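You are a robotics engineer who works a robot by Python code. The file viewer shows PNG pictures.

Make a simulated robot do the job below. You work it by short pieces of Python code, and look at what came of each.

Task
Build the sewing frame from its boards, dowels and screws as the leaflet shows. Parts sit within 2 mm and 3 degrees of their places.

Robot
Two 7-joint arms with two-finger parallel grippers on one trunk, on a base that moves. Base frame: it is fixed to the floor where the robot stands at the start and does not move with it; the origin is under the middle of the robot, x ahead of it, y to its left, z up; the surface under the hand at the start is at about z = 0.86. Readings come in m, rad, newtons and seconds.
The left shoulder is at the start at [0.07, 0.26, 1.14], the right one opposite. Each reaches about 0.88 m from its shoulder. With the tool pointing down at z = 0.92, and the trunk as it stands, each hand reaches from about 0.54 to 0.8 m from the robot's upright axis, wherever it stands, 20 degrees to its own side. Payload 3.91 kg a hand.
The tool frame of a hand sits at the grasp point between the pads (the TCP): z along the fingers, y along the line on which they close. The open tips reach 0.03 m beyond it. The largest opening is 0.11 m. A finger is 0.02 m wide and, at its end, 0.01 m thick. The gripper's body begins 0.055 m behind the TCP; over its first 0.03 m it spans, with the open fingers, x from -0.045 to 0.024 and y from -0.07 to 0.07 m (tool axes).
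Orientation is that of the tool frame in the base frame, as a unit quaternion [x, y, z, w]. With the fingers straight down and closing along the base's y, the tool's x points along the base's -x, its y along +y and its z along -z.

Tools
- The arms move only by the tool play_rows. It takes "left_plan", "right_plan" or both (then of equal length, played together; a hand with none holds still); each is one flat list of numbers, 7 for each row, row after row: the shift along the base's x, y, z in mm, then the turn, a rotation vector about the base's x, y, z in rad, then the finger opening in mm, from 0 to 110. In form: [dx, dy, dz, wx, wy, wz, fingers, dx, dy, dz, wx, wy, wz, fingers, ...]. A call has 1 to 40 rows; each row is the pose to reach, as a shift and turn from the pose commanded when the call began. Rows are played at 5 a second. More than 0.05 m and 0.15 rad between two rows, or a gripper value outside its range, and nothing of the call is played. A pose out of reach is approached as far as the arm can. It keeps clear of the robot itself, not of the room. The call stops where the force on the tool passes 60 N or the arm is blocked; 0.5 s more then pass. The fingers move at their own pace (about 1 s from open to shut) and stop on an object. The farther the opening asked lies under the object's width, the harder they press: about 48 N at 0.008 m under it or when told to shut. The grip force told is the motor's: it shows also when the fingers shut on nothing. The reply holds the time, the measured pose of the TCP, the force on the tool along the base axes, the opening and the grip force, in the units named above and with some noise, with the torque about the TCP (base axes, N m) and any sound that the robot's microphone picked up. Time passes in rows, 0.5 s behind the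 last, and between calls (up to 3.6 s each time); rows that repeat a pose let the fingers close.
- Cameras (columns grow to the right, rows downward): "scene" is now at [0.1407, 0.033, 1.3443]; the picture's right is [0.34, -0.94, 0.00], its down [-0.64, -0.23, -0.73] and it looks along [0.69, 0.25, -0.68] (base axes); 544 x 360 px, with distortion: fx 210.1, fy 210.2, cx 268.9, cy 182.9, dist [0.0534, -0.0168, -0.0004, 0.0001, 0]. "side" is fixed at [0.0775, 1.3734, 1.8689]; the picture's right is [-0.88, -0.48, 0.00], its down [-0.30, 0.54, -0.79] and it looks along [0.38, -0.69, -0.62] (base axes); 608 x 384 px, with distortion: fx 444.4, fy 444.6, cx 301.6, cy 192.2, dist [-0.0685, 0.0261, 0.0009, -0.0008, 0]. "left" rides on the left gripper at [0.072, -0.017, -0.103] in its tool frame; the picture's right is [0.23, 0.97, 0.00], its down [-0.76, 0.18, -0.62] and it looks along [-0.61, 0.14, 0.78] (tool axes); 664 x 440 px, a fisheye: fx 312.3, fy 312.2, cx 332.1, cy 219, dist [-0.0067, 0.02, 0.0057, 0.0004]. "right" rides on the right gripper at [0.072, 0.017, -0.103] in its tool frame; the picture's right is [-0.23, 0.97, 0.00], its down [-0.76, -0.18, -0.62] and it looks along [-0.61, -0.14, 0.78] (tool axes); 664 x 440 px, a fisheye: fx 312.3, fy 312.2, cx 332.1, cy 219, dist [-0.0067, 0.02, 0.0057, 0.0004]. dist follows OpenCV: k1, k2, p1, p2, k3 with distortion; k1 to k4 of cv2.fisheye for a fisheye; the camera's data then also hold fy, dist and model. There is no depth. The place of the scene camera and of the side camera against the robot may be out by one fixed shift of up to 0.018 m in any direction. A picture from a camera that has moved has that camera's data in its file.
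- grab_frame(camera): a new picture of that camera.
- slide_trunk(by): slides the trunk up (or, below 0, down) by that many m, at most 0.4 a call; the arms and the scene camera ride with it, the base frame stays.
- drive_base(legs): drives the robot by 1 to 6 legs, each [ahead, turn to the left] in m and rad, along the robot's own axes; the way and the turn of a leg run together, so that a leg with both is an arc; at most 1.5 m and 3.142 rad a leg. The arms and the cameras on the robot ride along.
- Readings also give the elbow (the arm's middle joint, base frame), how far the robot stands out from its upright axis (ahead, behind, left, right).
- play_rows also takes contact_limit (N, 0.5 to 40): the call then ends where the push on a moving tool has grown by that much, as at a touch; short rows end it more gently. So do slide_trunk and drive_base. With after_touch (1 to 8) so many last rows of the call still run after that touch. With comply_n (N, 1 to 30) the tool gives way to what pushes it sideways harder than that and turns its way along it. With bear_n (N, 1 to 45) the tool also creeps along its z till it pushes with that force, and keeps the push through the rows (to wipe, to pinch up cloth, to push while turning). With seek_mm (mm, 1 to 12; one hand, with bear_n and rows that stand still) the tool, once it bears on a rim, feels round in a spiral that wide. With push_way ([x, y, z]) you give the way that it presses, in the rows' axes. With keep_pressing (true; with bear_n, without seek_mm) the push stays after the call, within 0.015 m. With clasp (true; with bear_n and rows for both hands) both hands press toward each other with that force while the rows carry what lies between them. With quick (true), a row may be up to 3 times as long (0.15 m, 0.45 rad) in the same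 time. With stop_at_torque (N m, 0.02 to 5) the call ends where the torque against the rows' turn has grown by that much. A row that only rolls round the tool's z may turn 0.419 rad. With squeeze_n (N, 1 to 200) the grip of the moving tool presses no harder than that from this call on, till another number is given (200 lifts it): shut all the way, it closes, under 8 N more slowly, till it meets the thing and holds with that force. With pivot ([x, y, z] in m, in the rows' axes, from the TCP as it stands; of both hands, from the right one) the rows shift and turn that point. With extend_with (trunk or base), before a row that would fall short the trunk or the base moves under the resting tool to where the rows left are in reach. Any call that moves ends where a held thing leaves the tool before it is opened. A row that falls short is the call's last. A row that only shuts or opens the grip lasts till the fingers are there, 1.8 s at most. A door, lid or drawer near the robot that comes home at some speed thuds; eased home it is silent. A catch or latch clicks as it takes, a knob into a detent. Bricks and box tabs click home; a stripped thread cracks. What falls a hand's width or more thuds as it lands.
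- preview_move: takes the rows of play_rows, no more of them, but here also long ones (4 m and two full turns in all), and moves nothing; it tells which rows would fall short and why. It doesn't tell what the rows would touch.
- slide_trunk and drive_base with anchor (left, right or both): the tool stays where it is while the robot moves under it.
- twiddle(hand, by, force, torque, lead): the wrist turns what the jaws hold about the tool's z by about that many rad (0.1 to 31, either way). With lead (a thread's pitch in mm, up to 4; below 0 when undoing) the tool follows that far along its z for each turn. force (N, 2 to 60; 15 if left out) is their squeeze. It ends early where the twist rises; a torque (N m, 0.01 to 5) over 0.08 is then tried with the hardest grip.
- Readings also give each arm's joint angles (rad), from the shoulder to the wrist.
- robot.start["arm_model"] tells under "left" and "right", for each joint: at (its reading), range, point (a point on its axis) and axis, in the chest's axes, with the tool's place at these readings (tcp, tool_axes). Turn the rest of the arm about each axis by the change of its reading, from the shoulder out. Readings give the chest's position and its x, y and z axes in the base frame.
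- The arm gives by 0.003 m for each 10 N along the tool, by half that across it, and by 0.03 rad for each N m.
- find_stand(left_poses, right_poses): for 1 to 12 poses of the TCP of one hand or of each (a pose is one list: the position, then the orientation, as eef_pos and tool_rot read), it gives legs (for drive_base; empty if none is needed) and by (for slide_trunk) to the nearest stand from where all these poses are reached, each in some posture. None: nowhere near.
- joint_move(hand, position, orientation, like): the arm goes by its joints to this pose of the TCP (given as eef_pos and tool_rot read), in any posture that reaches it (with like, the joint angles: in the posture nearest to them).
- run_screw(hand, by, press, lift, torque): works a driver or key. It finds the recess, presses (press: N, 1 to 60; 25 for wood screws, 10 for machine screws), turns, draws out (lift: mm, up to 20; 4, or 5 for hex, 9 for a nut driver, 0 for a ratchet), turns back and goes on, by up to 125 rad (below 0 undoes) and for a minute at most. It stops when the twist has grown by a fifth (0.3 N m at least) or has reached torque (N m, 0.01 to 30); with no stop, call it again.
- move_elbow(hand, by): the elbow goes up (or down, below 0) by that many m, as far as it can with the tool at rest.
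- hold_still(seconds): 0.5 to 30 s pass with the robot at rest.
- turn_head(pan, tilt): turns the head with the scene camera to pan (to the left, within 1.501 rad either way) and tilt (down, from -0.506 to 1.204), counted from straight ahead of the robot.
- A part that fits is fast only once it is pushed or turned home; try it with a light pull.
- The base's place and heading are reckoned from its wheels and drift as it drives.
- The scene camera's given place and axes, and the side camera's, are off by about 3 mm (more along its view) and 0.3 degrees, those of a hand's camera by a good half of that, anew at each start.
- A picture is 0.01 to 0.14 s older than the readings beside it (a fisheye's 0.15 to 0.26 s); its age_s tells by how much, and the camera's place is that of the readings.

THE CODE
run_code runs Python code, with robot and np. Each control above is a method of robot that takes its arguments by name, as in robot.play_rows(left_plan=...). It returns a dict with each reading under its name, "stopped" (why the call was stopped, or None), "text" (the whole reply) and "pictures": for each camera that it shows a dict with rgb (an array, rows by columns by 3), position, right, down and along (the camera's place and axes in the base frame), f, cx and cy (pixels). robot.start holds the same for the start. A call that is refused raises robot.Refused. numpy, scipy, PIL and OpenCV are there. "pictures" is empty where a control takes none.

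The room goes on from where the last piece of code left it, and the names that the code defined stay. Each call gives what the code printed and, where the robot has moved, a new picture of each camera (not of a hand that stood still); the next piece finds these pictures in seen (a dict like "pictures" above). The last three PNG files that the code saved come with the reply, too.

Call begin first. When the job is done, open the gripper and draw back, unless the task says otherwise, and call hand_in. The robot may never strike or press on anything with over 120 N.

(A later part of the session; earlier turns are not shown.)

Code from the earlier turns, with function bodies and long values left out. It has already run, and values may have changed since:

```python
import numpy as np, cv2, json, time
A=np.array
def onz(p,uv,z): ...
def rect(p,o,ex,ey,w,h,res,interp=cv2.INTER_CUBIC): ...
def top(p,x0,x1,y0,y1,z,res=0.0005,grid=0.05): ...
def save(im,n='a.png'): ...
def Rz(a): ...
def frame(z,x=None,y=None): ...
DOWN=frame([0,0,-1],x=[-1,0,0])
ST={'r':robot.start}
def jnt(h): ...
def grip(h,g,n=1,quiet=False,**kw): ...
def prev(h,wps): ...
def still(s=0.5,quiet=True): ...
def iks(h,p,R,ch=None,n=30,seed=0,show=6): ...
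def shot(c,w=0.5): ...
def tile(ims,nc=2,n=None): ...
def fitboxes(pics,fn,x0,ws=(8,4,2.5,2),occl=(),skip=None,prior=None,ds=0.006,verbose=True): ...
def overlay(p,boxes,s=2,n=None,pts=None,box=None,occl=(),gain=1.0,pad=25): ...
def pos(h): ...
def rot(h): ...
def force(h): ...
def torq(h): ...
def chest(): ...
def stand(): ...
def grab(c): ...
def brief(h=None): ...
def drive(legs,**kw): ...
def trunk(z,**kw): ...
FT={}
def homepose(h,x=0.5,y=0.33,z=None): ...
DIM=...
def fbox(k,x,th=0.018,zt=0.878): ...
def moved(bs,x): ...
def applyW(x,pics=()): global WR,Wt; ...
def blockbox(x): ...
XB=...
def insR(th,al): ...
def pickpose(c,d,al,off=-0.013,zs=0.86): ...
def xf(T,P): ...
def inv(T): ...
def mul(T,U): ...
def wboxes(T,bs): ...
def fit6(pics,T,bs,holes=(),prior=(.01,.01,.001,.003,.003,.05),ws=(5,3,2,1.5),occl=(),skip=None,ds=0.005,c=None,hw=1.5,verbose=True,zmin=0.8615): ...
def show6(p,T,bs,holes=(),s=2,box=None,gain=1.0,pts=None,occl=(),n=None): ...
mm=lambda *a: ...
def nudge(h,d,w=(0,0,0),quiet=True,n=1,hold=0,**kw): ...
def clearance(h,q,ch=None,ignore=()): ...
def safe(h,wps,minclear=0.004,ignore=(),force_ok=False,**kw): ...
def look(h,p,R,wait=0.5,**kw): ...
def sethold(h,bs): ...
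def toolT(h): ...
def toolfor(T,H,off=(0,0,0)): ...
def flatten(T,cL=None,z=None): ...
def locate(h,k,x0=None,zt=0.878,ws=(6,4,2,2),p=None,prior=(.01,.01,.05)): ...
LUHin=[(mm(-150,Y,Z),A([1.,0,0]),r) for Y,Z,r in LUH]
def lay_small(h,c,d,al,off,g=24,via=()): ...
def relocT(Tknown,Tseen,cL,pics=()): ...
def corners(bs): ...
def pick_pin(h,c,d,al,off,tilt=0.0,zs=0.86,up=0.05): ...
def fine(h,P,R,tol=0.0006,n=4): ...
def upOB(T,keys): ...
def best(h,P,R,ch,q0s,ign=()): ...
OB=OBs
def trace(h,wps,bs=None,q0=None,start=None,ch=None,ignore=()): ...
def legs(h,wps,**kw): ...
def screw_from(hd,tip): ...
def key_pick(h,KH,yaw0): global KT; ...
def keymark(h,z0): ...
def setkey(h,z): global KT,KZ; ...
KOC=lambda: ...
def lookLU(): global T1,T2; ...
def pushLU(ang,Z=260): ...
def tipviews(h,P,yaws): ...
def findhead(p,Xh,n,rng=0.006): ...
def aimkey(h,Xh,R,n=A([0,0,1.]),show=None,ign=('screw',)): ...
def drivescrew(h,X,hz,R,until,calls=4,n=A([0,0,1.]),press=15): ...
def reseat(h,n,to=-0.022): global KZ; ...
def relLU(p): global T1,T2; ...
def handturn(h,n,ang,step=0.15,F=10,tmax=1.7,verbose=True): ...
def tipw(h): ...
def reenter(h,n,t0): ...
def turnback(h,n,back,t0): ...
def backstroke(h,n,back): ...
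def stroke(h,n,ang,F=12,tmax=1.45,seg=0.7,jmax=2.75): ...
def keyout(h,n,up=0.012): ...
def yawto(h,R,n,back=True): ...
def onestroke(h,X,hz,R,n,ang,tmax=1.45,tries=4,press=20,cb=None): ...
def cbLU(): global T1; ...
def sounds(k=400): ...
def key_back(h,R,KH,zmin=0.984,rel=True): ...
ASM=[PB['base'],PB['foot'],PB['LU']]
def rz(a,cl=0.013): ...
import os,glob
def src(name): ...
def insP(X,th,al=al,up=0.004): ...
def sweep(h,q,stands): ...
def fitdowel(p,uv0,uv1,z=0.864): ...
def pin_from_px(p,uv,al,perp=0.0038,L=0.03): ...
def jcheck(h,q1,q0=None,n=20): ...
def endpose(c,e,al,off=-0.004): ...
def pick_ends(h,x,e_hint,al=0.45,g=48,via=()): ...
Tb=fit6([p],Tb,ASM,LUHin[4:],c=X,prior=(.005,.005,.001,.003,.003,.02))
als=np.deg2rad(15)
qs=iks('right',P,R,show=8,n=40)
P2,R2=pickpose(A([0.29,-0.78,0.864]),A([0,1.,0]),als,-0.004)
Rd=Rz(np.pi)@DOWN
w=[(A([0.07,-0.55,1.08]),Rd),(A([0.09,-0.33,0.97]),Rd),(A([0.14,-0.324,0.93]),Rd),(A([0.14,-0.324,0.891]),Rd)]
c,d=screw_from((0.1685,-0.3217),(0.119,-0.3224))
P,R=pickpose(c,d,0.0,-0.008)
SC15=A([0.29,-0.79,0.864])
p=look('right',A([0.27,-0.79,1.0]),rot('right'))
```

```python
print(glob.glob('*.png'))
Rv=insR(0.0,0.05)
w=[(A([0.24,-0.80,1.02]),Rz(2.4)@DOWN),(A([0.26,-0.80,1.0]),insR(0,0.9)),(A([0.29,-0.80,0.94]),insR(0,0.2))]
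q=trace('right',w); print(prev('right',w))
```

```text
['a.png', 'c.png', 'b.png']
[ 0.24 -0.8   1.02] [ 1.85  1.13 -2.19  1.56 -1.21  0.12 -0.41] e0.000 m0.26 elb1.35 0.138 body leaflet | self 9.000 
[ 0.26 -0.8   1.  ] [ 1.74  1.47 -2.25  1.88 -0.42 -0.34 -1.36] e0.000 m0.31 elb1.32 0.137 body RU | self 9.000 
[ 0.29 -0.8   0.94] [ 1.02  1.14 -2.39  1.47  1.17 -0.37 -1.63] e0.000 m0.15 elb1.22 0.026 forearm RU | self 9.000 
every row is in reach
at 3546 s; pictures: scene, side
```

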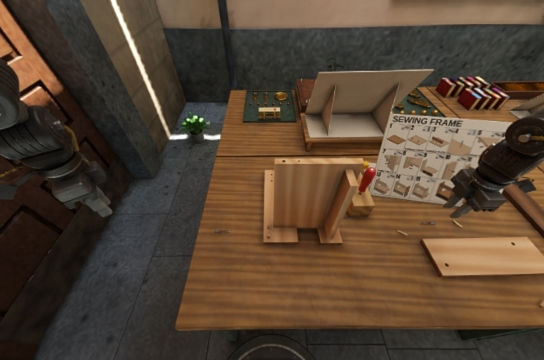

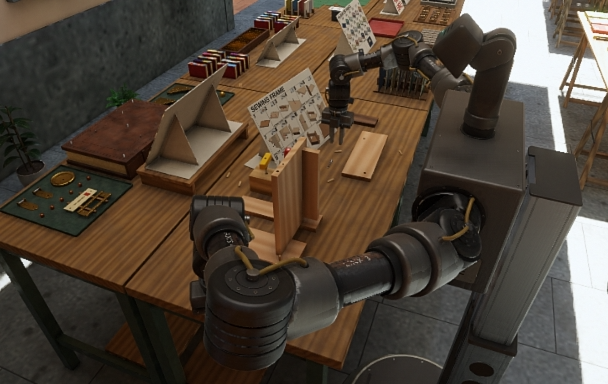

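```python
legs('right',w[:2]); p=look('right',A([0.36,-0.84,0.975]),insR(0,0.1),minclear=0.02); brief('right')
b=OB['leaflet'][0]; print(np.round(b[1],2))
n_=b[1][:,2]*np.sign(-b[1][0,2]); u=b[1][:,0]*np.sign(-b[1][1,0]); v=b[1][:,1]*np.sign(-b[1][2,1])
O=b[0]-u*0.225-v*0.165
im=rect(p,O+v*0.1,u,v,0.45,0.23,0.0003); save(im,'a.png')
```

```text
right p [ 0.3609 -0.8407  0.9746] z [ 0.995  0.009 -0.103] x [ 0.103 -0.003  0.995] gap 0.0241 0.0 F [0.1 0.3 0.3] T [ 0.01 -0.02 -0.01] j [ 0.96  1.13 -2.08  1.25  0.97 -0.2  -1.5 ]
[[-0.2   0.51 -0.84]
 [-0.98 -0.1   0.17]
 [ 0.    0.85  0.52]]
at 3553 s; pictures: scene, right, side, a.png
```

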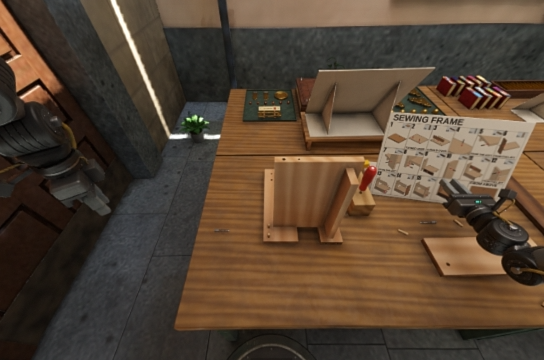

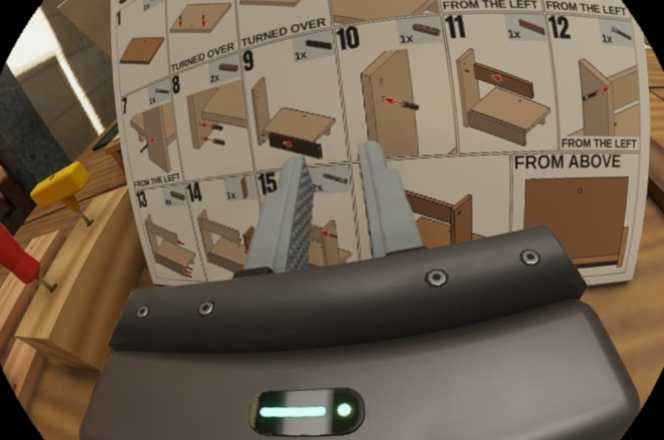

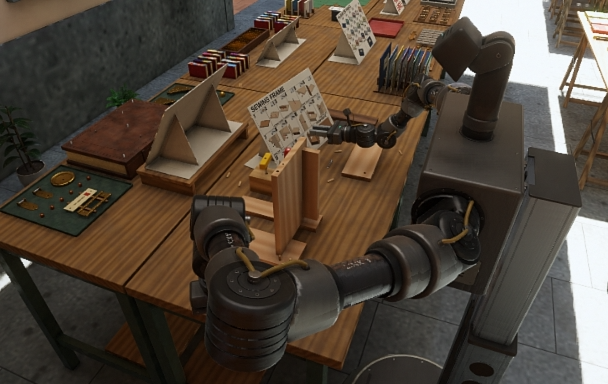

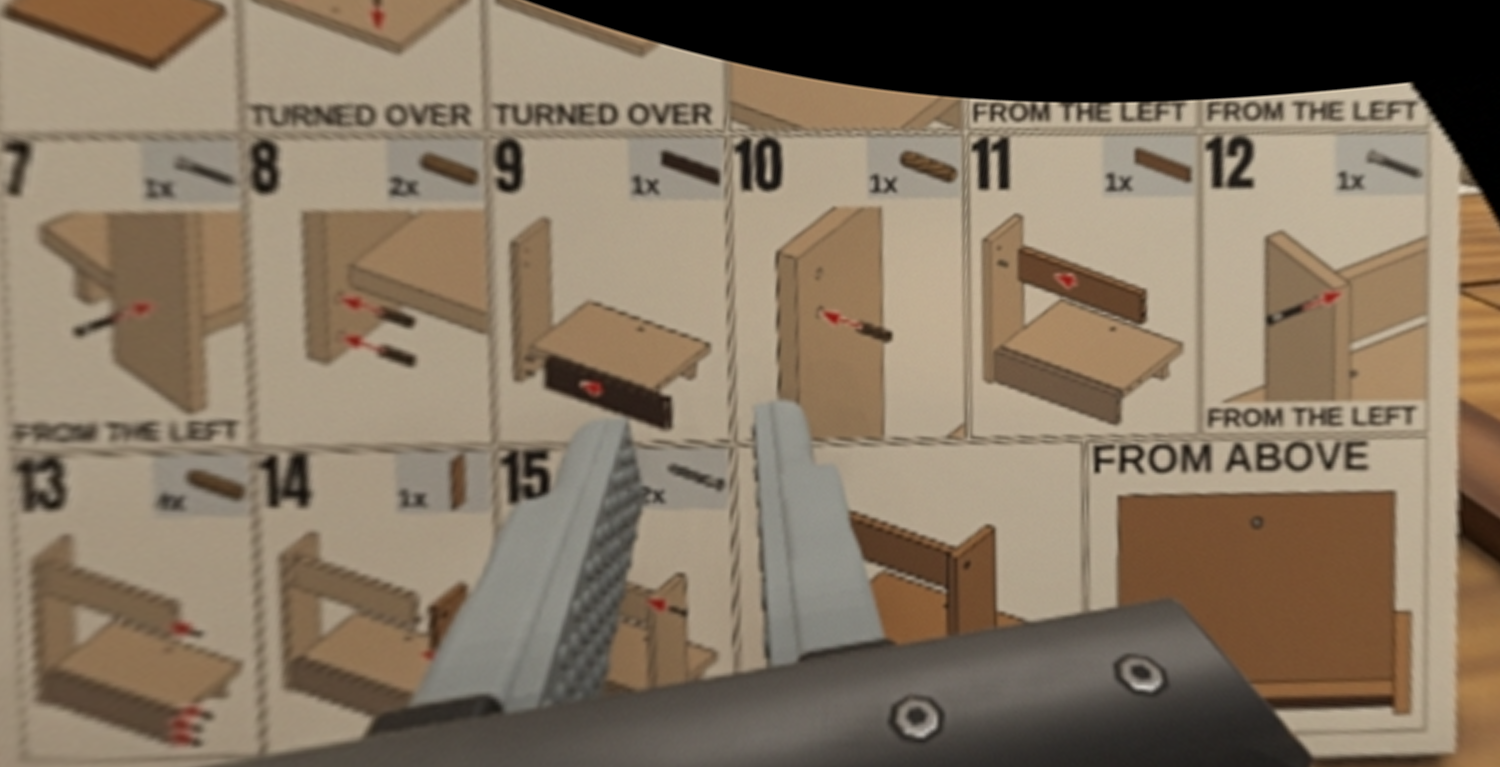

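```python
legs('right',[(A([0.26,-0.82,1.02]),insR(0,0.9)),(A([0.24,-0.76,1.12]),Rz(2.4)@DOWN),(A([0.22,-0.68,1.16]),Rz(np.pi/2)@DOWN)])
trunk(1.41); brief('right'); brief('left')
def topgrip(T,Y,depth=0.03,sg=1):
    """grip on the base's right edge; tool x along sg*product Y"""
    R=frame(-T[1][:,0],x=sg*T[1][:,1]); return xf(T,A([0.15-depth,Y/1000,0.061])),R
def TB(xf_,yb):
    R=np.stack([A([0,0,1.]),A([1.,0,0]),A([0,1.,0])],1); return (A([xf_,yb,0.86+0.168]),R)
Pg,Rgp=topgrip(Tb,120); Hh=mul(inv((Pg,Rgp)),Tb)
Tn=TB(0.05,-0.50); Pn,Rn=toolfor(Tn,Hh); print(Pg,Pn)
up=A([0,0,0.03])
w0=[(Pg+A([0,-0.15,0.10]),Rgp),(Pg+A([0,0,0.085]),Rgp),(Pg,Rgp)]
q=trace('right',w0)
w1=[(Pg+up,Rgp),(Pg+up+A([-0.02,0,0]),Rz(0.5)@Rgp),(Pg+up+A([-0.05,-0.02,0]),Rz(1.0)@Rgp),(Pg+up+A([-0.09,-0.05,0]),Rn),(Pn+up,Rn),(Pn+A([0,0,0.005]),Rn)]
q=trace('right',w1,wboxes(Hh,ASM),q0=q,start=(Pg,Rgp),ignore=('base','foot','LU'))
```

```text
stand [-0.2307 -0.2518  0.0004  1.408 ] None
right p [ 0.2198 -0.68    1.2445] z [ 0.  0. -1.] x [-0.006 -1.     0.   ] gap 0.0241 0.1 F [ 1.4  0.5 -0.6] T [ 0.04  0.   -0.02] j [ 2.29  0.98 -2.27  1.98 -1.36  0.31  0.9 ]
left p [0.2018 0.1487 1.2036] z [-0.001  0.003 -1.   ] x [-0.538  0.843  0.003] gap 0.0236 0.0 F [-0.3  0.  -0.4] T [ 0.01 -0.   -0.02] j [ 2.13  1.   -2.14  2.11 -1.35  0.2   1.61]
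[ 0.2781 -0.3438  1.1475] [ 0.17  -0.439  1.148]
[ 0.278 -0.494  1.247] [ 2.12  0.53 -2.09  1.89 -1.21  0.38  1.31] e0.000 m0.14 elb1.55 0.123 body base | self 9.000 
[ 0.278 -0.344  1.232] [ 2.03  0.19 -1.98  1.76 -1.18  0.39  1.56] e0.000 m0.26 elb1.56 0.109 body base | self 9.000 
[ 0.278 -0.344  1.147] [ 1.88  0.17 -2.05  1.74 -1.1   0.23  1.56] e0.000 m0.31 elb1.51 0.024 body base | self 9.000 
[ 0.278 -0.344  1.177] [ 1.93  0.18 -2.02  1.76 -1.13  0.28  1.56] e0.000 m0.34 elb1.52 0.014 held table | self 0.055 wrist
[ 0.258 -0.344  1.177] [ 1.97  0.18 -2.06  1.85 -1.07  0.27  1.15] e0.000 m0.35 elb1.53 0.029 held table | self 0.055 wrist
[ 0.228 -0.364  1.177] [ 2.01  0.22 -2.09  2.   -1.02  0.23  0.73] e0.000 m0.40 elb1.54 0.028 held bar | self 0.055 wrist
[ 0.188 -0.394  1.177] [ 2.06  0.29 -2.12  2.19 -0.99  0.16  0.25] e0.000 m0.32 elb1.56 0.026 held bar | self 0.055 wrist
[ 0.17  -0.439  1.178] [ 2.08  0.41 -2.16  2.31 -1.    0.11  0.22] e0.000 m0.21 elb1.57 0.030 held table | self 0.055 wrist
[ 0.17  -0.439  1.153] [ 2.02  0.4  -2.19  2.29 -0.99  0.05  0.21] e0.000 m0.22 elb1.55 0.005 held table | self 0.055 wrist
at 3561 s; pictures: scene, right, left, side
```

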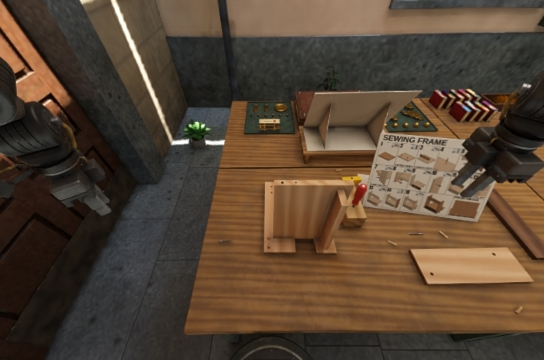

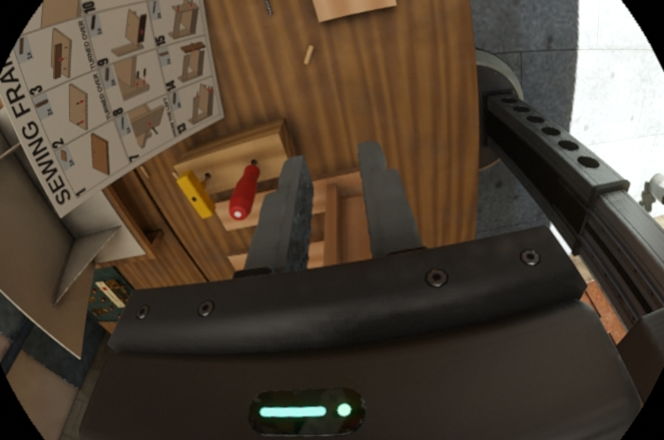

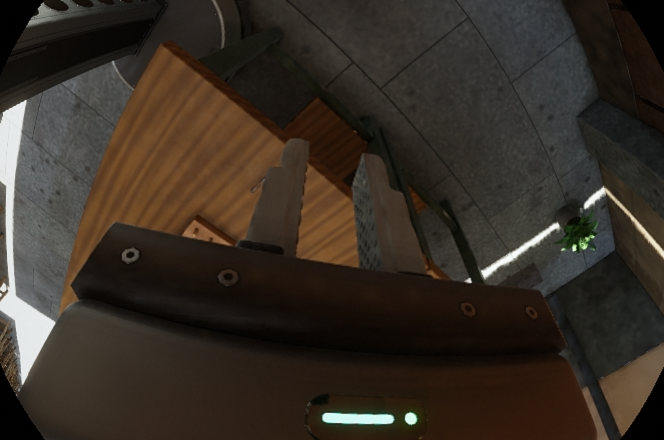

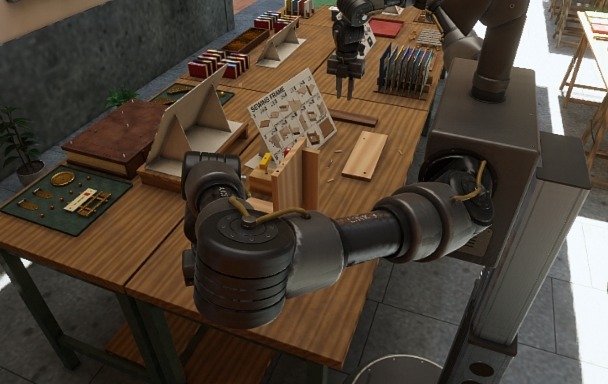

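```python
legs('right',w0[:1],g=44)
p=look('right',Pg+A([0,-0.03,0.075]),Rgp)
ER=[(A([0.15,0.0537,0.061]),A([1.,0,0]),0.0038),(A([0.15,0.0897,0.061]),A([1.,0,0]),0.0025)]
Ts=fit6([p],Tb,ASM,[],c=Pg,prior=(.006,.006,.001,.004,.004,.02),ws=(8,5,3,2)); 
save(show6(p,Ts,ASM,ER,s=2,box=(100,0,564,300)),'a.png')
```

```text
fit n [327] med 0.19 in 0.93 d [-2.5 -0.9  0.2] [ 0.01 -0.18  0.28]
at 3565 s; pictures: scene, right, side, a.png
```

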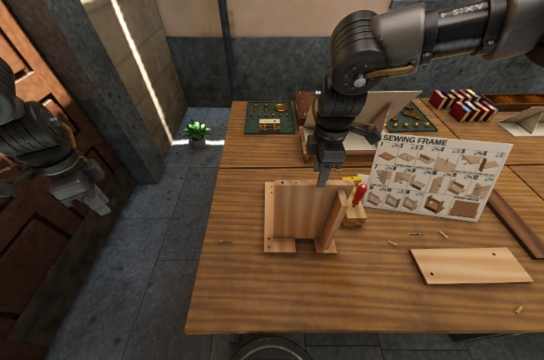

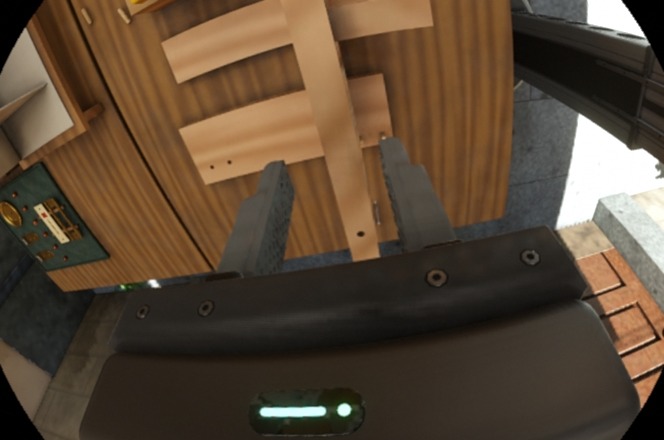

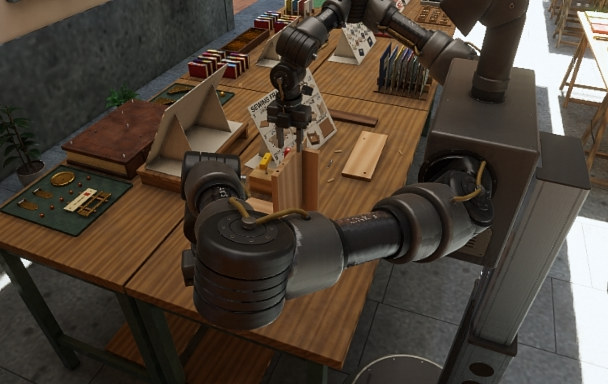

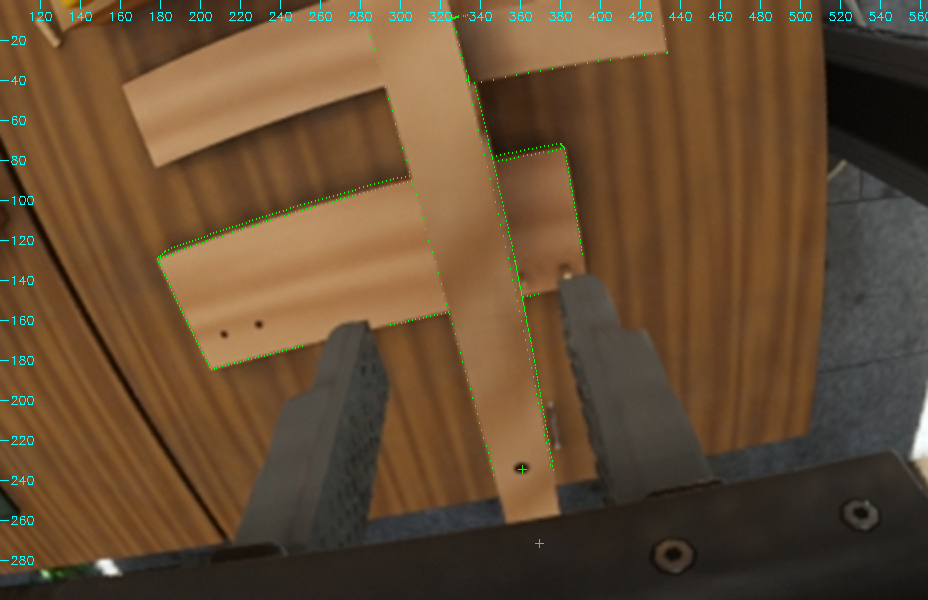

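```python
relocT(Tb,Ts,mm(120,120,61),[p])
Pg,Rgp=topgrip(Tb,120)
safe('right',[(Pg+A([0,0,0.07]),Rgp)],quiet=True); fine('right',Pg+A([0,0,0.07]),Rgp,tol=0.001,n=2)
r=safe('right',[(Pg,Rgp)],step=0.008,contact_limit=4); assert not r['stopped']
fine('right',Pg,Rgp,tol=0.0007,n=2)
grip('right',0,2); still(0.5); brief('right')
Hh=mul(inv(toolT('right')),Tb); Hh=(A([Hh[0][0],Hh[0][1],Hh[0][2]]),Hh[1])
Hh=mul(inv((Pg,Rgp)),Tb)
for k in ('base','foot','LU'): OB.pop(k,None)
nudge('right',[0,0,0.036],n=9); still(0.5); brief('right'); sethold('right',wboxes(Hh,ASM))
```

```text
stand [-0.2288 -0.2472 -0.0044  1.4074]
right p [ 0.2787 -0.3452  1.149 ] z [-0.001  0.007 -1.   ] x [-0.011 -1.    -0.007] gap 0.0442 0.1 F [ 0.1 -0.8  0.8] T [-0.01  0.01 -0.03] j [ 1.87  0.19 -2.03  1.76 -1.12  0.22  1.55]
right p [ 0.2776 -0.3441  1.1475] z [-0.003  0.003 -1.   ] x [-0.009 -1.    -0.003] gap 0.0179 48.5 F [ 0.  -0.1  0.2] T [0.19 0.12 0.03] j [ 1.86  0.19 -2.03  1.75 -1.12  0.22  1.55]
right p [ 0.2776 -0.3441  1.1475] z [-0.004  0.002 -1.   ] x [-0.009 -1.    -0.002] gap 0.0179 48.3 F [-0.5  0.2  0.2] T [0.56 0.02 0.14] j [ 1.86  0.19 -2.03  1.75 -1.13  0.22  1.55]
right p [ 0.2783 -0.343   1.1836] z [-0.007  0.002 -1.   ] x [-0.011 -1.    -0.002] gap 0.0179 47.8 F [ -0.5  -0.2 -14.3] T [-0.02  0.38 -0.05] j [ 1.94  0.19 -2.    1.77 -1.15  0.29  1.56]
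at 3575 s; pictures: scene, right, side
```

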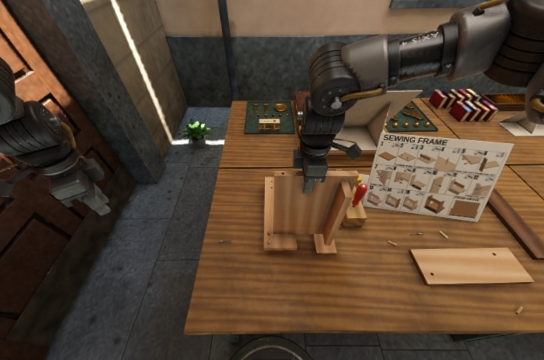

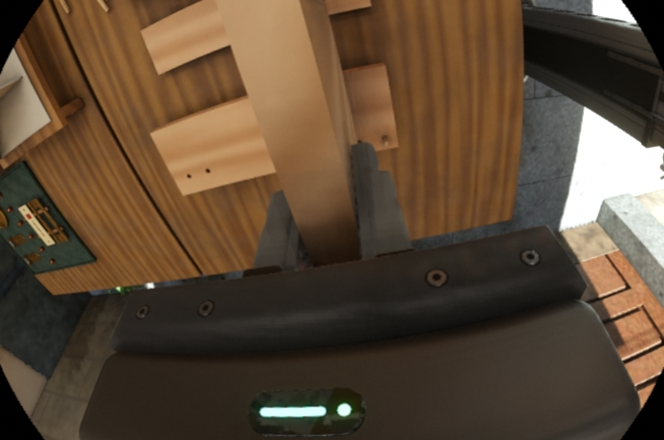

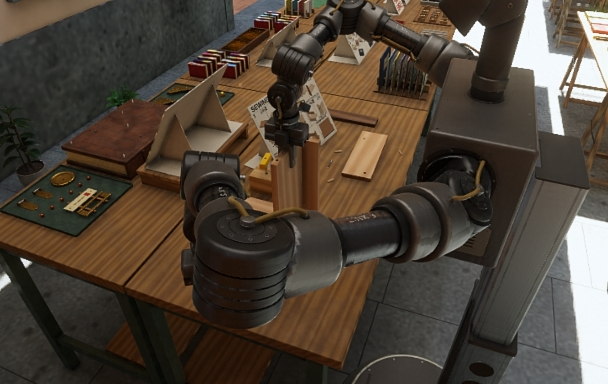

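```python
up=A([0,0,0.036]); Pn,Rn=toolfor(Tn,Hh)
w1=[(Pg+up+A([-0.02,0,0]),Rz(0.5)@Rgp),(Pg+up+A([-0.05,-0.02,0]),Rz(1.0)@Rgp),(Pg+up+A([-0.09,-0.05,0]),Rn),(Pn+up,Rn)]
safe('right',w1,step=0.012,rstep=0.05)
p=shot('right'); T=mul(toolT('right'),Hh)
x=fitboxes([p],lambda x:[fbox('bar',x,1e-4,0.878)],FT['bar'],ws=(8,5,3,2),occl=wboxes(T,ASM),prior=(.01,.01,.05)); print(x,FT['bar'])
save(overlay(p,wboxes(T,ASM)+[fbox('bar',x)],2,box=(100,0,564,300)),'a.png')
```

```text
right p [ 0.1688 -0.4413  1.1846] z [ 0.     0.002 -1.   ] x [ 1.    -0.002  0.   ] gap 0.0179 47.6 F [ -0.6  -0.7 -15. ] T [-0.41  0.    0.01] j [ 2.07  0.44 -2.14  2.32 -1.02  0.11  0.21]
n [21] med 0.05 in 0.88
[ 0.3632 -0.4398  0.0146] [ 0.3665 -0.4452  0.0037]
at 3584 s; pictures: scene, right, side, a.png
```

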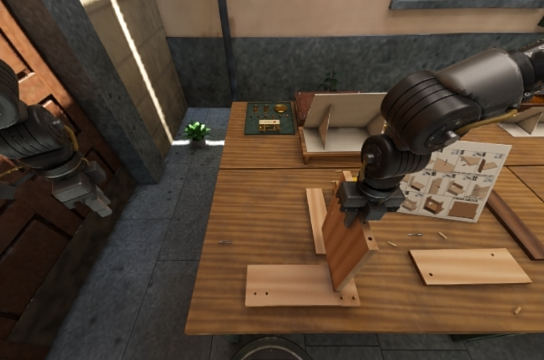

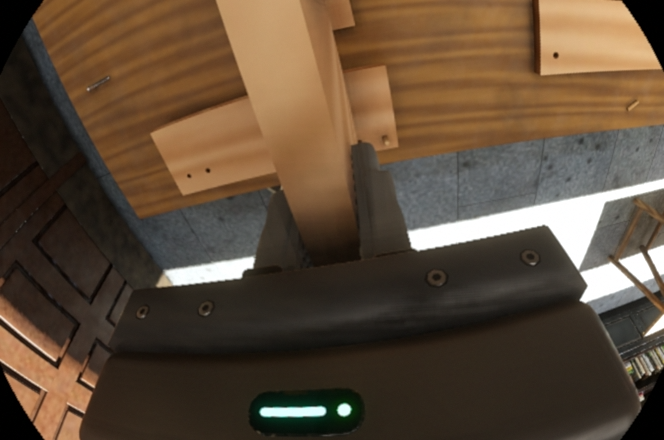

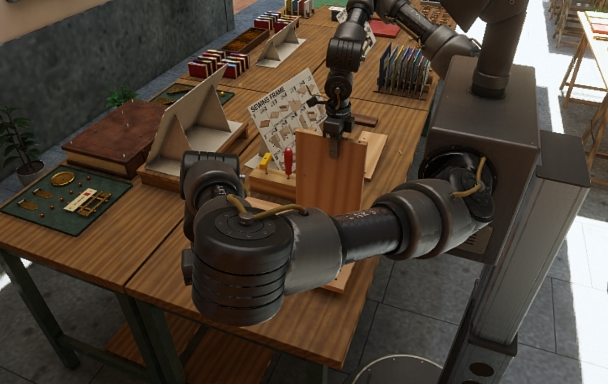

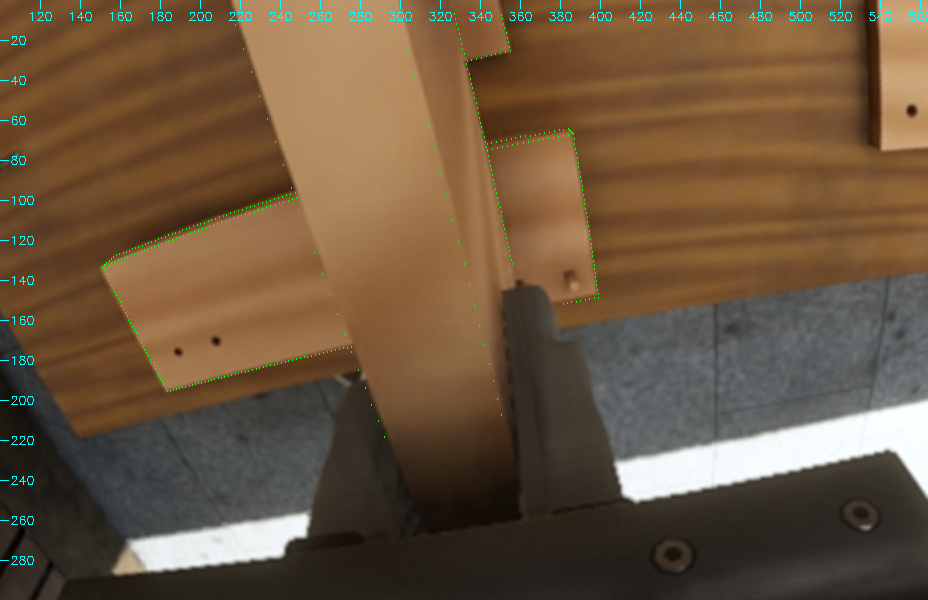

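```python
FT['bar']=x; OB['bar']=[fbox('bar',x)]
def setdown(h,Pn,Rn,g=44,up=0.10):
    safe(h,[(Pn+A([0,0,0.008]),Rn)],step=0.006,quiet=True,minclear=0.002); fine(h,Pn+A([0,0,0.008]),Rn,tol=0.001,n=2)
    r=nudge(h,[0,0,-0.014],n=12,contact_limit=6); print(r['stopped'] is not None)
    for i in range(7):
        still(0.5); fz=force(h)[2]; print(np.round((pos(h)-Pn)*1000,1),np.round(force(h),1),np.round(torq(h),2))
        if fz>-2: break
        nudge(h,[0,0,max(-0.002,fz/4000)])
    T=toolT(h); grip(h,g,2,quiet=True); sethold(h,None); nudge(h,[0,0,up],n=6); return T
Tt=setdown('right',Pn,Rn)
Tb=flatten(mul(Tt,Hh)) if False else mul(Tt,Hh)
p=shot('right'); Tb=fit6([p],Tb,ASM,LUHin[4:],c=xf(Tb,mm(-150,56,100)),prior=(.004,.004,.001,.004,.004,.02)); upOB(Tb,['base','foot','LU']); print(Tb)
save(show6(p,Tb,ASM,LUHin,s=2,box=(100,0,564,300)),'a.png')
```

```text
True
[ 1.3 -0.   0.5] [ -0.1  -0.2 -13.3] [-0.48  0.17 -0.01]
[-0.5  1.1  1.3] [ 1.3  1.1 -8.7] [-0.39  0.22 -0.05]
[0.2 1.3 0.9] [ 2.9  1.2 -3.4] [-0.49  0.44 -0.01]
[-0.   1.4  1. ] [ 3.4  1.4 -2.6] [-0.44  0.41 -0.02]
[0.1 1.5 1. ] [4.5 0.1 0.3] [-0.54  0.37 -0.04]
fit n [334] med 0.15 in 0.96 d [ 0.3 -1.7 -0.7] [0.13 0.07 0.17]
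(array([ 0.0506, -0.5005,  1.0283]), array([[ 0.0014,  1.    ,  0.0012],
       [-0.0003, -0.0012,  1.    ],
       [ 1.    , -0.0014,  0.0003]]))
at 3598 s; pictures: scene, right, side, a.png
```

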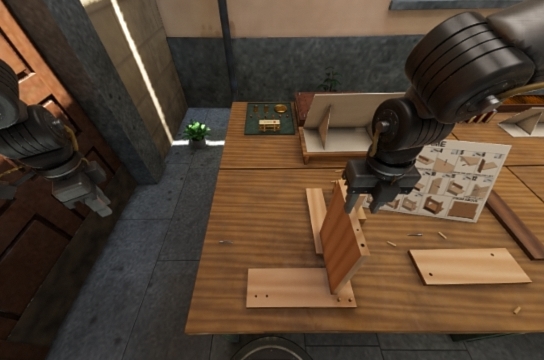

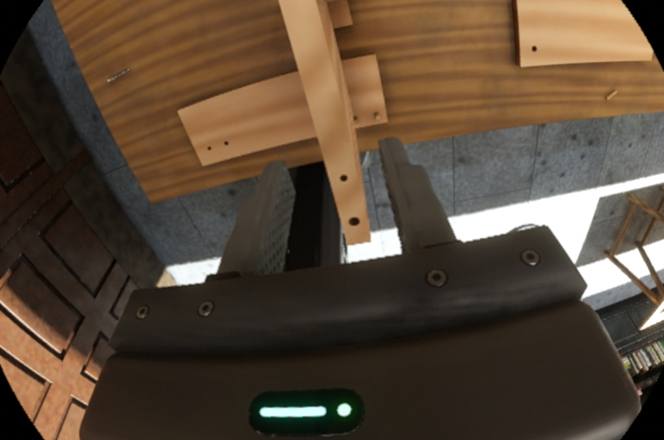

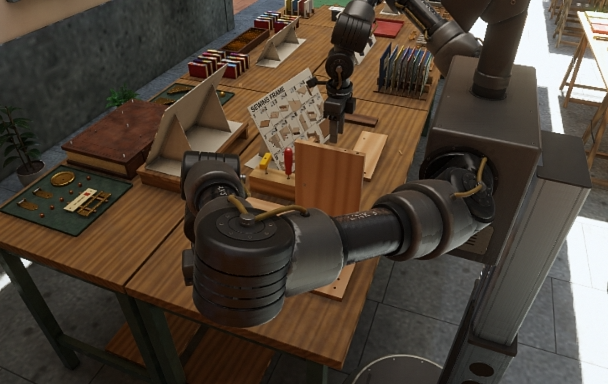

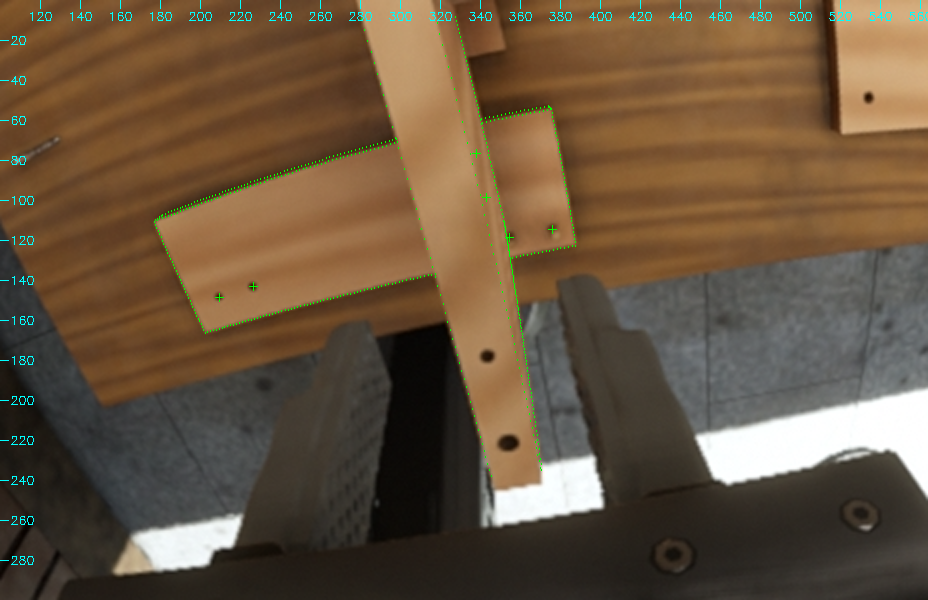

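```python
safe('right',[(pos('right')+A([0,0,0.05]),Rn)],quiet=True)
Ph,Rh=homepose('right',0.45,0.33,1.31); Rh=Rz(np.pi)@DOWN
safe('right',[(Ph,Rh)]); 
Ph,Rh=homepose('left',0.45,0.33,1.31); safe('left',[(Ph,rot('left'))])
s0=stand()
route=[(s0[0],s0[1],a,s0[3]) for a in np.linspace(0,-np.pi/2,10)]+[(s0[0],y,-np.pi/2,s0[3]) for y in np.linspace(s0[1],-0.95,15)]+[(s0[0],-0.95,a,s0[3]) for a in np.linspace(-np.pi/2,0.4,12)]
print(sweep('left',A(jnt('left')),route),sweep('right',A(jnt('right')),route))
print(ST['r']['text'][-330:])
```

```text
right p [ 0.221  -0.5815  1.3103] z [ 0.     0.004 -1.   ] x [1.    0.002 0.   ] gap 0.0439 0.1 F [0.5 0.2 0.3] T [-0.   -0.01  0.01] j [ 2.4   0.76 -2.22  2.08 -1.26  0.48 -0.38]
left p [0.2228 0.079  1.3115] z [-0.001  0.003 -1.   ] x [-0.534  0.846  0.003] gap 0.0236 0.1 F [0.2 0.3 0.3] T [-0.   -0.02  0.02] j [ 2.36  0.77 -2.15  2.08 -1.32  0.47  1.78]
(0.152, 'upper', 'base', array([-0.23, -0.35, -1.57,  1.41])) (0.197, 'body', 'base', array([-0.23, -0.25,  0.  ,  1.41]))
of: [4.712, -1.222]
trunk travel left (down, up): [-0.924, 0.016]
robot x, y, heading: [0.0621, 0.5317, 0.137]
stands out: [0.552, 0.284, 0.585, 0.582]
chest position: [0.0591, 0.5328, 1.4141]
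chest axes: [[0.9918, 0.1274, -0.0002], [-0.1274, 0.9918, -0.0005], [0.0002, 0.0005, 1.0]]
head pan, tilt: [0.002, 0.848]
stops so far: 1
at 3603 s; pictures: scene, right, left, side
```

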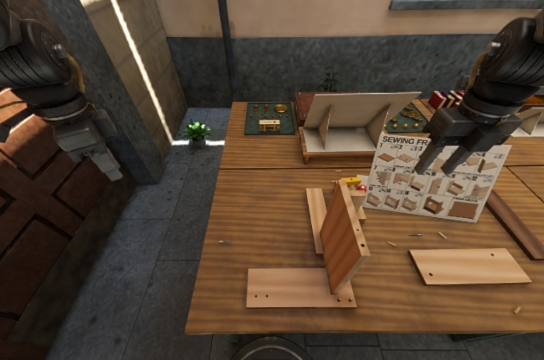

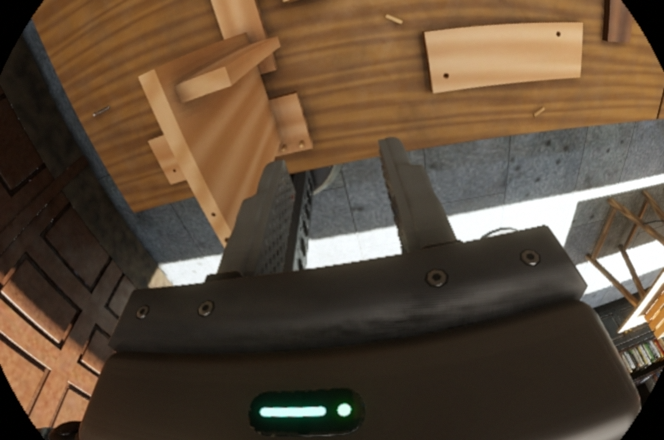

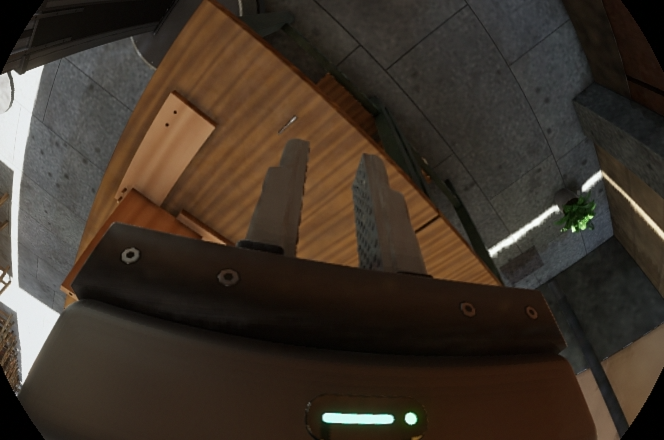

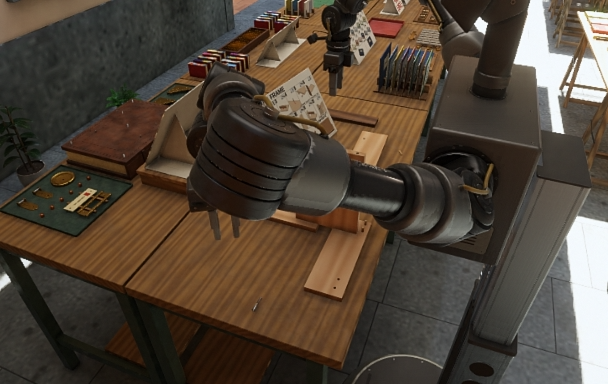

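```python
drive([[-0.08,0],[0,-np.pi/2],[0.68,0],[0,np.pi/2]])
s0=stand(); drive([[0.07,0]])
p=look('right',A([0.25,-1.16,1.12]),Rz(np.pi)@DOWN); brief('right')
save(top(p,-0.02,0.5,-1.42,-0.70,0.878,res=0.0007),'a.png')
```

```text
stand [-0.3333 -0.9242 -0.0098  1.4133] None
stand [-0.253  -0.9232 -0.0104  1.4136] None
right p [ 0.2398 -1.1611  1.124 ] z [ 0.01   0.001 -1.   ] x [1.    0.002 0.01 ] gap 0.0439 0.0 F [-0.2 -0.1  0.4] T [-0.02 -0.01  0.  ] j [ 1.86  0.5  -2.15  1.87 -1.08  0.1  -0.25]
at 3619 s; pictures: scene, right, left, side, a.png
```

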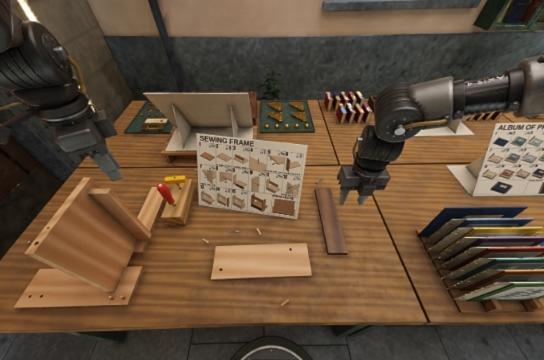

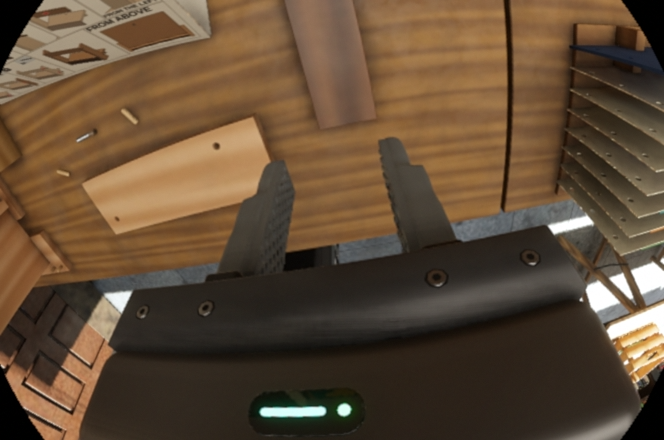

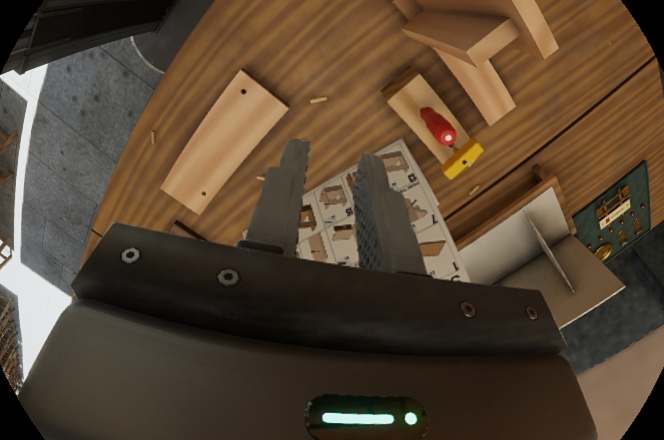

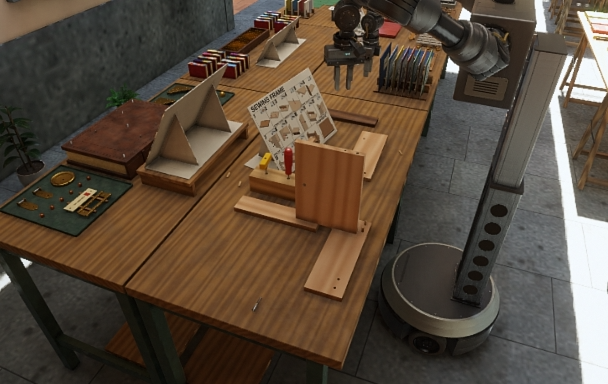

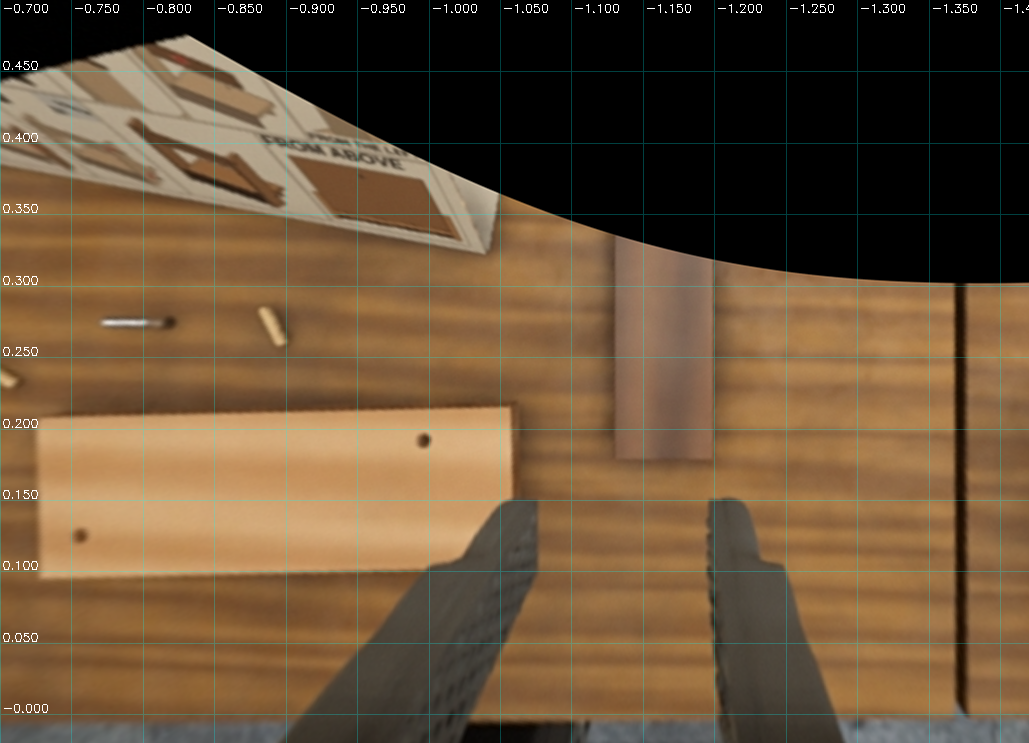

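```python
pl=grab('left'); 
Ts=fit6([pl],(Tb[0]+A([-0.012,0.003,0]),Tb[1]),ASM,c=xf(Tb,mm(0,200,61)),prior=(.02,.02,.001,.002,.002,.03),ws=(8,6,4,2,1.5))
im=show6(pl,Ts,ASM,s=2,box=(330,0,664,220))
relocT(Tb,Ts,mm(0,200,61),[p,pl])
print(DIM,FT)
p,x=locate('right','RU',p=p,ws=(10,6,4,2),prior=(.02,.02,.05))
p,x=locate('right','dark',x0=A([0.345,-1.168,0.0]),p=p,ws=(10,6,4,2),prior=(.02,.02,.05))
save(tile([im,overlay(p,OB['RU']+OB['dark'],2,box=(50,0,450,250))],2),'a.png')
ps=grab('scene'); print(onz(ps,(318,181),0.864))
save(cv2.resize(ps['rgb'][160:270,280:380],None,fx=6,fy=6,interpolation=cv2.INTER_CUBIC),'b.png')
```

```text
fit n [167] med 0.27 in 0.84 d [-2.4  3.9  0.6] [-0.04 -0.01  5.58]
stand [-0.2954 -0.8791 -0.1076  1.4153]
{'base': (0.3, 0.21), 'LU': (0.33, 0.112), 'RU': (0.33, 0.112), 'foot': (0.26, 0.052), 'bar': (0.3, 0.07), 'dark': (0.3, 0.068)} {'base': array([ 0.3866, -0.1639,  0.0008]), 'LU': array([ 0.1143, -0.4482,  0.0595]), 'foot': array([ 0.1577, -0.5485,  1.5276]), 'bar': array([ 0.3632, -0.4398,  0.0146]), 'RU': array([ 0.1797, -0.9047,  1.5941]), 'dark': array([ 0.3532, -1.177 , -0.0017])}
n [121] med 0.45 in 0.75
RU [ 0.1785 -0.8881  1.6386]
n [52] med 0.08 in 0.98
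dark [ 0.3431 -1.1826 -0.0957]
[ 0.4843 -1.1962  0.864 ]
at 3619 s; pictures: a.png, b.png
```

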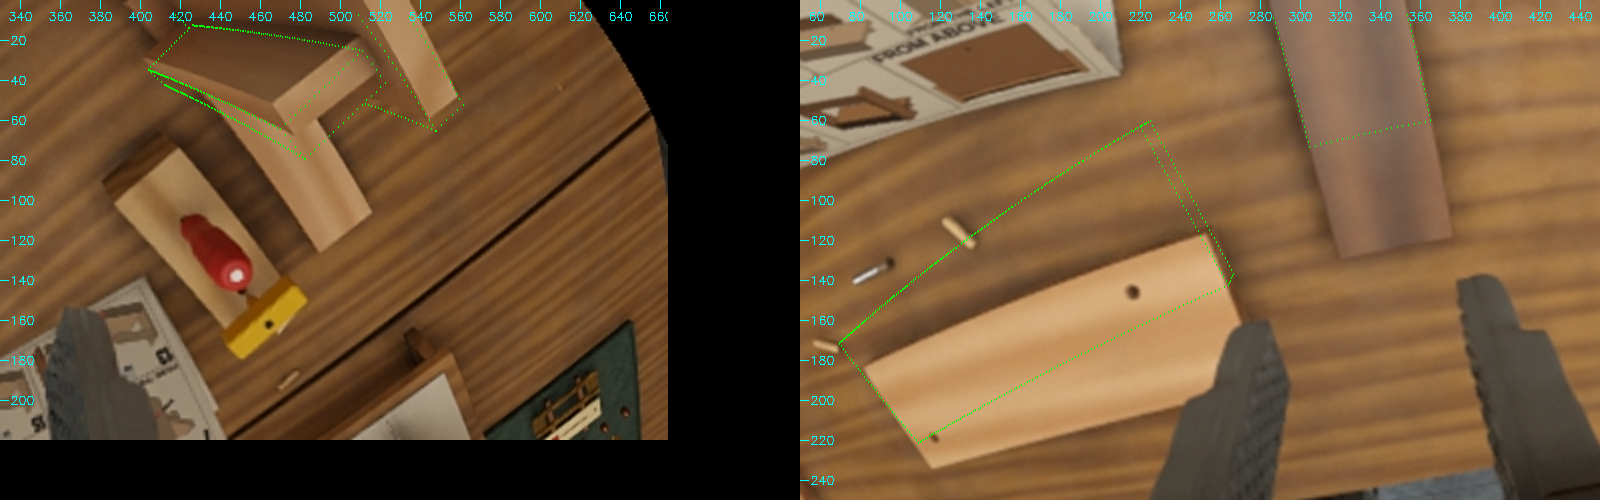

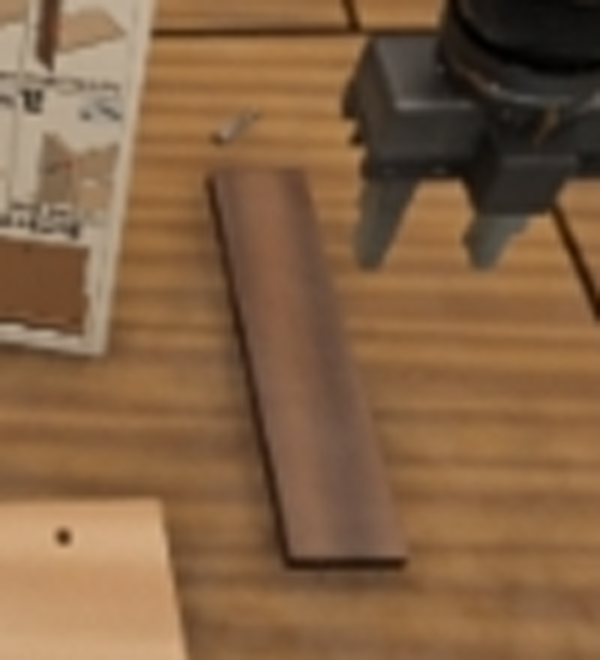

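```python
relocT(Ts,Tb,mm(0,200,61),[p,pl])
FT['RU']=A([0.1797,-0.9047,1.5941]); FT['dark']=A([0.3532,-1.177,-0.0017])
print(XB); src('blockbox'); src('tablebox'); src('rigid')
# hand-picked: base top back corners, bar far corners, block corners in the left picture
for nm,uv,z in [('base top back',(544,56.5),1.178),('base top back2',(558,48),1.178),('bar far',(490,126),0.878),('bar far2',(515.5,106),0.878),('RU1',(242,69),0.878),('RU2',(289,106),0.878),('RU3',(198,213),0.878),('RU4',(161,188),0.878)]:
    print(nm,np.round(onz(pl,uv,z),4))
print(xf(Tb,mm(150,242,52)),xf(Tb,mm(150,242,70)),np.round(corners([fbox('bar',FT['bar'])]),4))
```

```text
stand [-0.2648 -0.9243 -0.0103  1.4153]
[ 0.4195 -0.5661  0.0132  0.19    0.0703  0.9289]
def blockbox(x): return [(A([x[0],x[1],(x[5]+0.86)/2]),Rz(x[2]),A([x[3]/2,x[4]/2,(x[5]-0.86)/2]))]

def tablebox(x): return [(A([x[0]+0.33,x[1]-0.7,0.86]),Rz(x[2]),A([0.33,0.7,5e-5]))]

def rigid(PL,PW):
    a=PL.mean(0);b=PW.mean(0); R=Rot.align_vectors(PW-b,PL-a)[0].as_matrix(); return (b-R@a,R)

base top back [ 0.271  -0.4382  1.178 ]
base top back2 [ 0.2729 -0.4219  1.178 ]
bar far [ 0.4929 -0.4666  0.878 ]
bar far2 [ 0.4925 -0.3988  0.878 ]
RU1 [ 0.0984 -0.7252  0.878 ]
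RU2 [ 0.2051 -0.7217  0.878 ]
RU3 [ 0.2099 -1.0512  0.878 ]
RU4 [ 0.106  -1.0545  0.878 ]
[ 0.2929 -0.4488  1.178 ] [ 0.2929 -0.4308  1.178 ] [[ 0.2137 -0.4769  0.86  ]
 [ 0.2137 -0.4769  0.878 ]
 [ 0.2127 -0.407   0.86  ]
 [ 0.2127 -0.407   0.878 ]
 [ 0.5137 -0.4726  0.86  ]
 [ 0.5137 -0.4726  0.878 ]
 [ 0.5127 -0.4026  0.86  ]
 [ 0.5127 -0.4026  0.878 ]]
at 3619 s; pictures: none, as the robot has not moved
```

```python
applyW([-0.0205,0.007,0.0],[p,pl])
def lm(x): return moved([fbox('bar',FT['bar'],1e-4,0.878)]+blockbox(XB),x)
x=fitboxes([pl],lm,[0,0,0],ws=(4,3,2),occl=wboxes(Tb,ASM),prior=[.004,.004,.005]); print(x)
applyW(x,[p,pl]); print(stand())
p,x=locate('right','RU',p=p,ws=(10,6,4,2),prior=(.02,.02,.05))
p,x=locate('right','dark',x0=A([0.35,-1.172,0.0]),p=p,ws=(10,6,4,2),prior=(.02,.02,.05))
save(tile([overlay(pl,wboxes(Tb,ASM)+OB['bar']+blockbox(XB)+OB['RU'],2,box=(130,0,664,250)),overlay(p,OB['RU']+OB['dark'],2,box=(50,0,450,250))],2),'a.png')
ps=grab('scene'); print(onz(ps,(316.5,183),0.864),onz(ps,(322.5,178.5),0.864), onz(ps,(315,188.5),0.878))
```

```text
n [181] med 0.11 in 0.91
[ 0.0045  0.0038 -0.0122]
[-0.2374 -0.9381  0.0019  1.4153]
n [231] med 0.09 in 0.97
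RU [ 0.1824 -0.9018  1.6064]
n [121] med 0.09 in 1.00
dark [ 0.3596 -1.171   0.0117]
[ 0.5596 -1.1592  0.864 ] [ 0.5885 -1.192   0.864 ] [ 0.5142 -1.1434  0.878 ]
at 3619 s; pictures: none, as the robot has not moved
```

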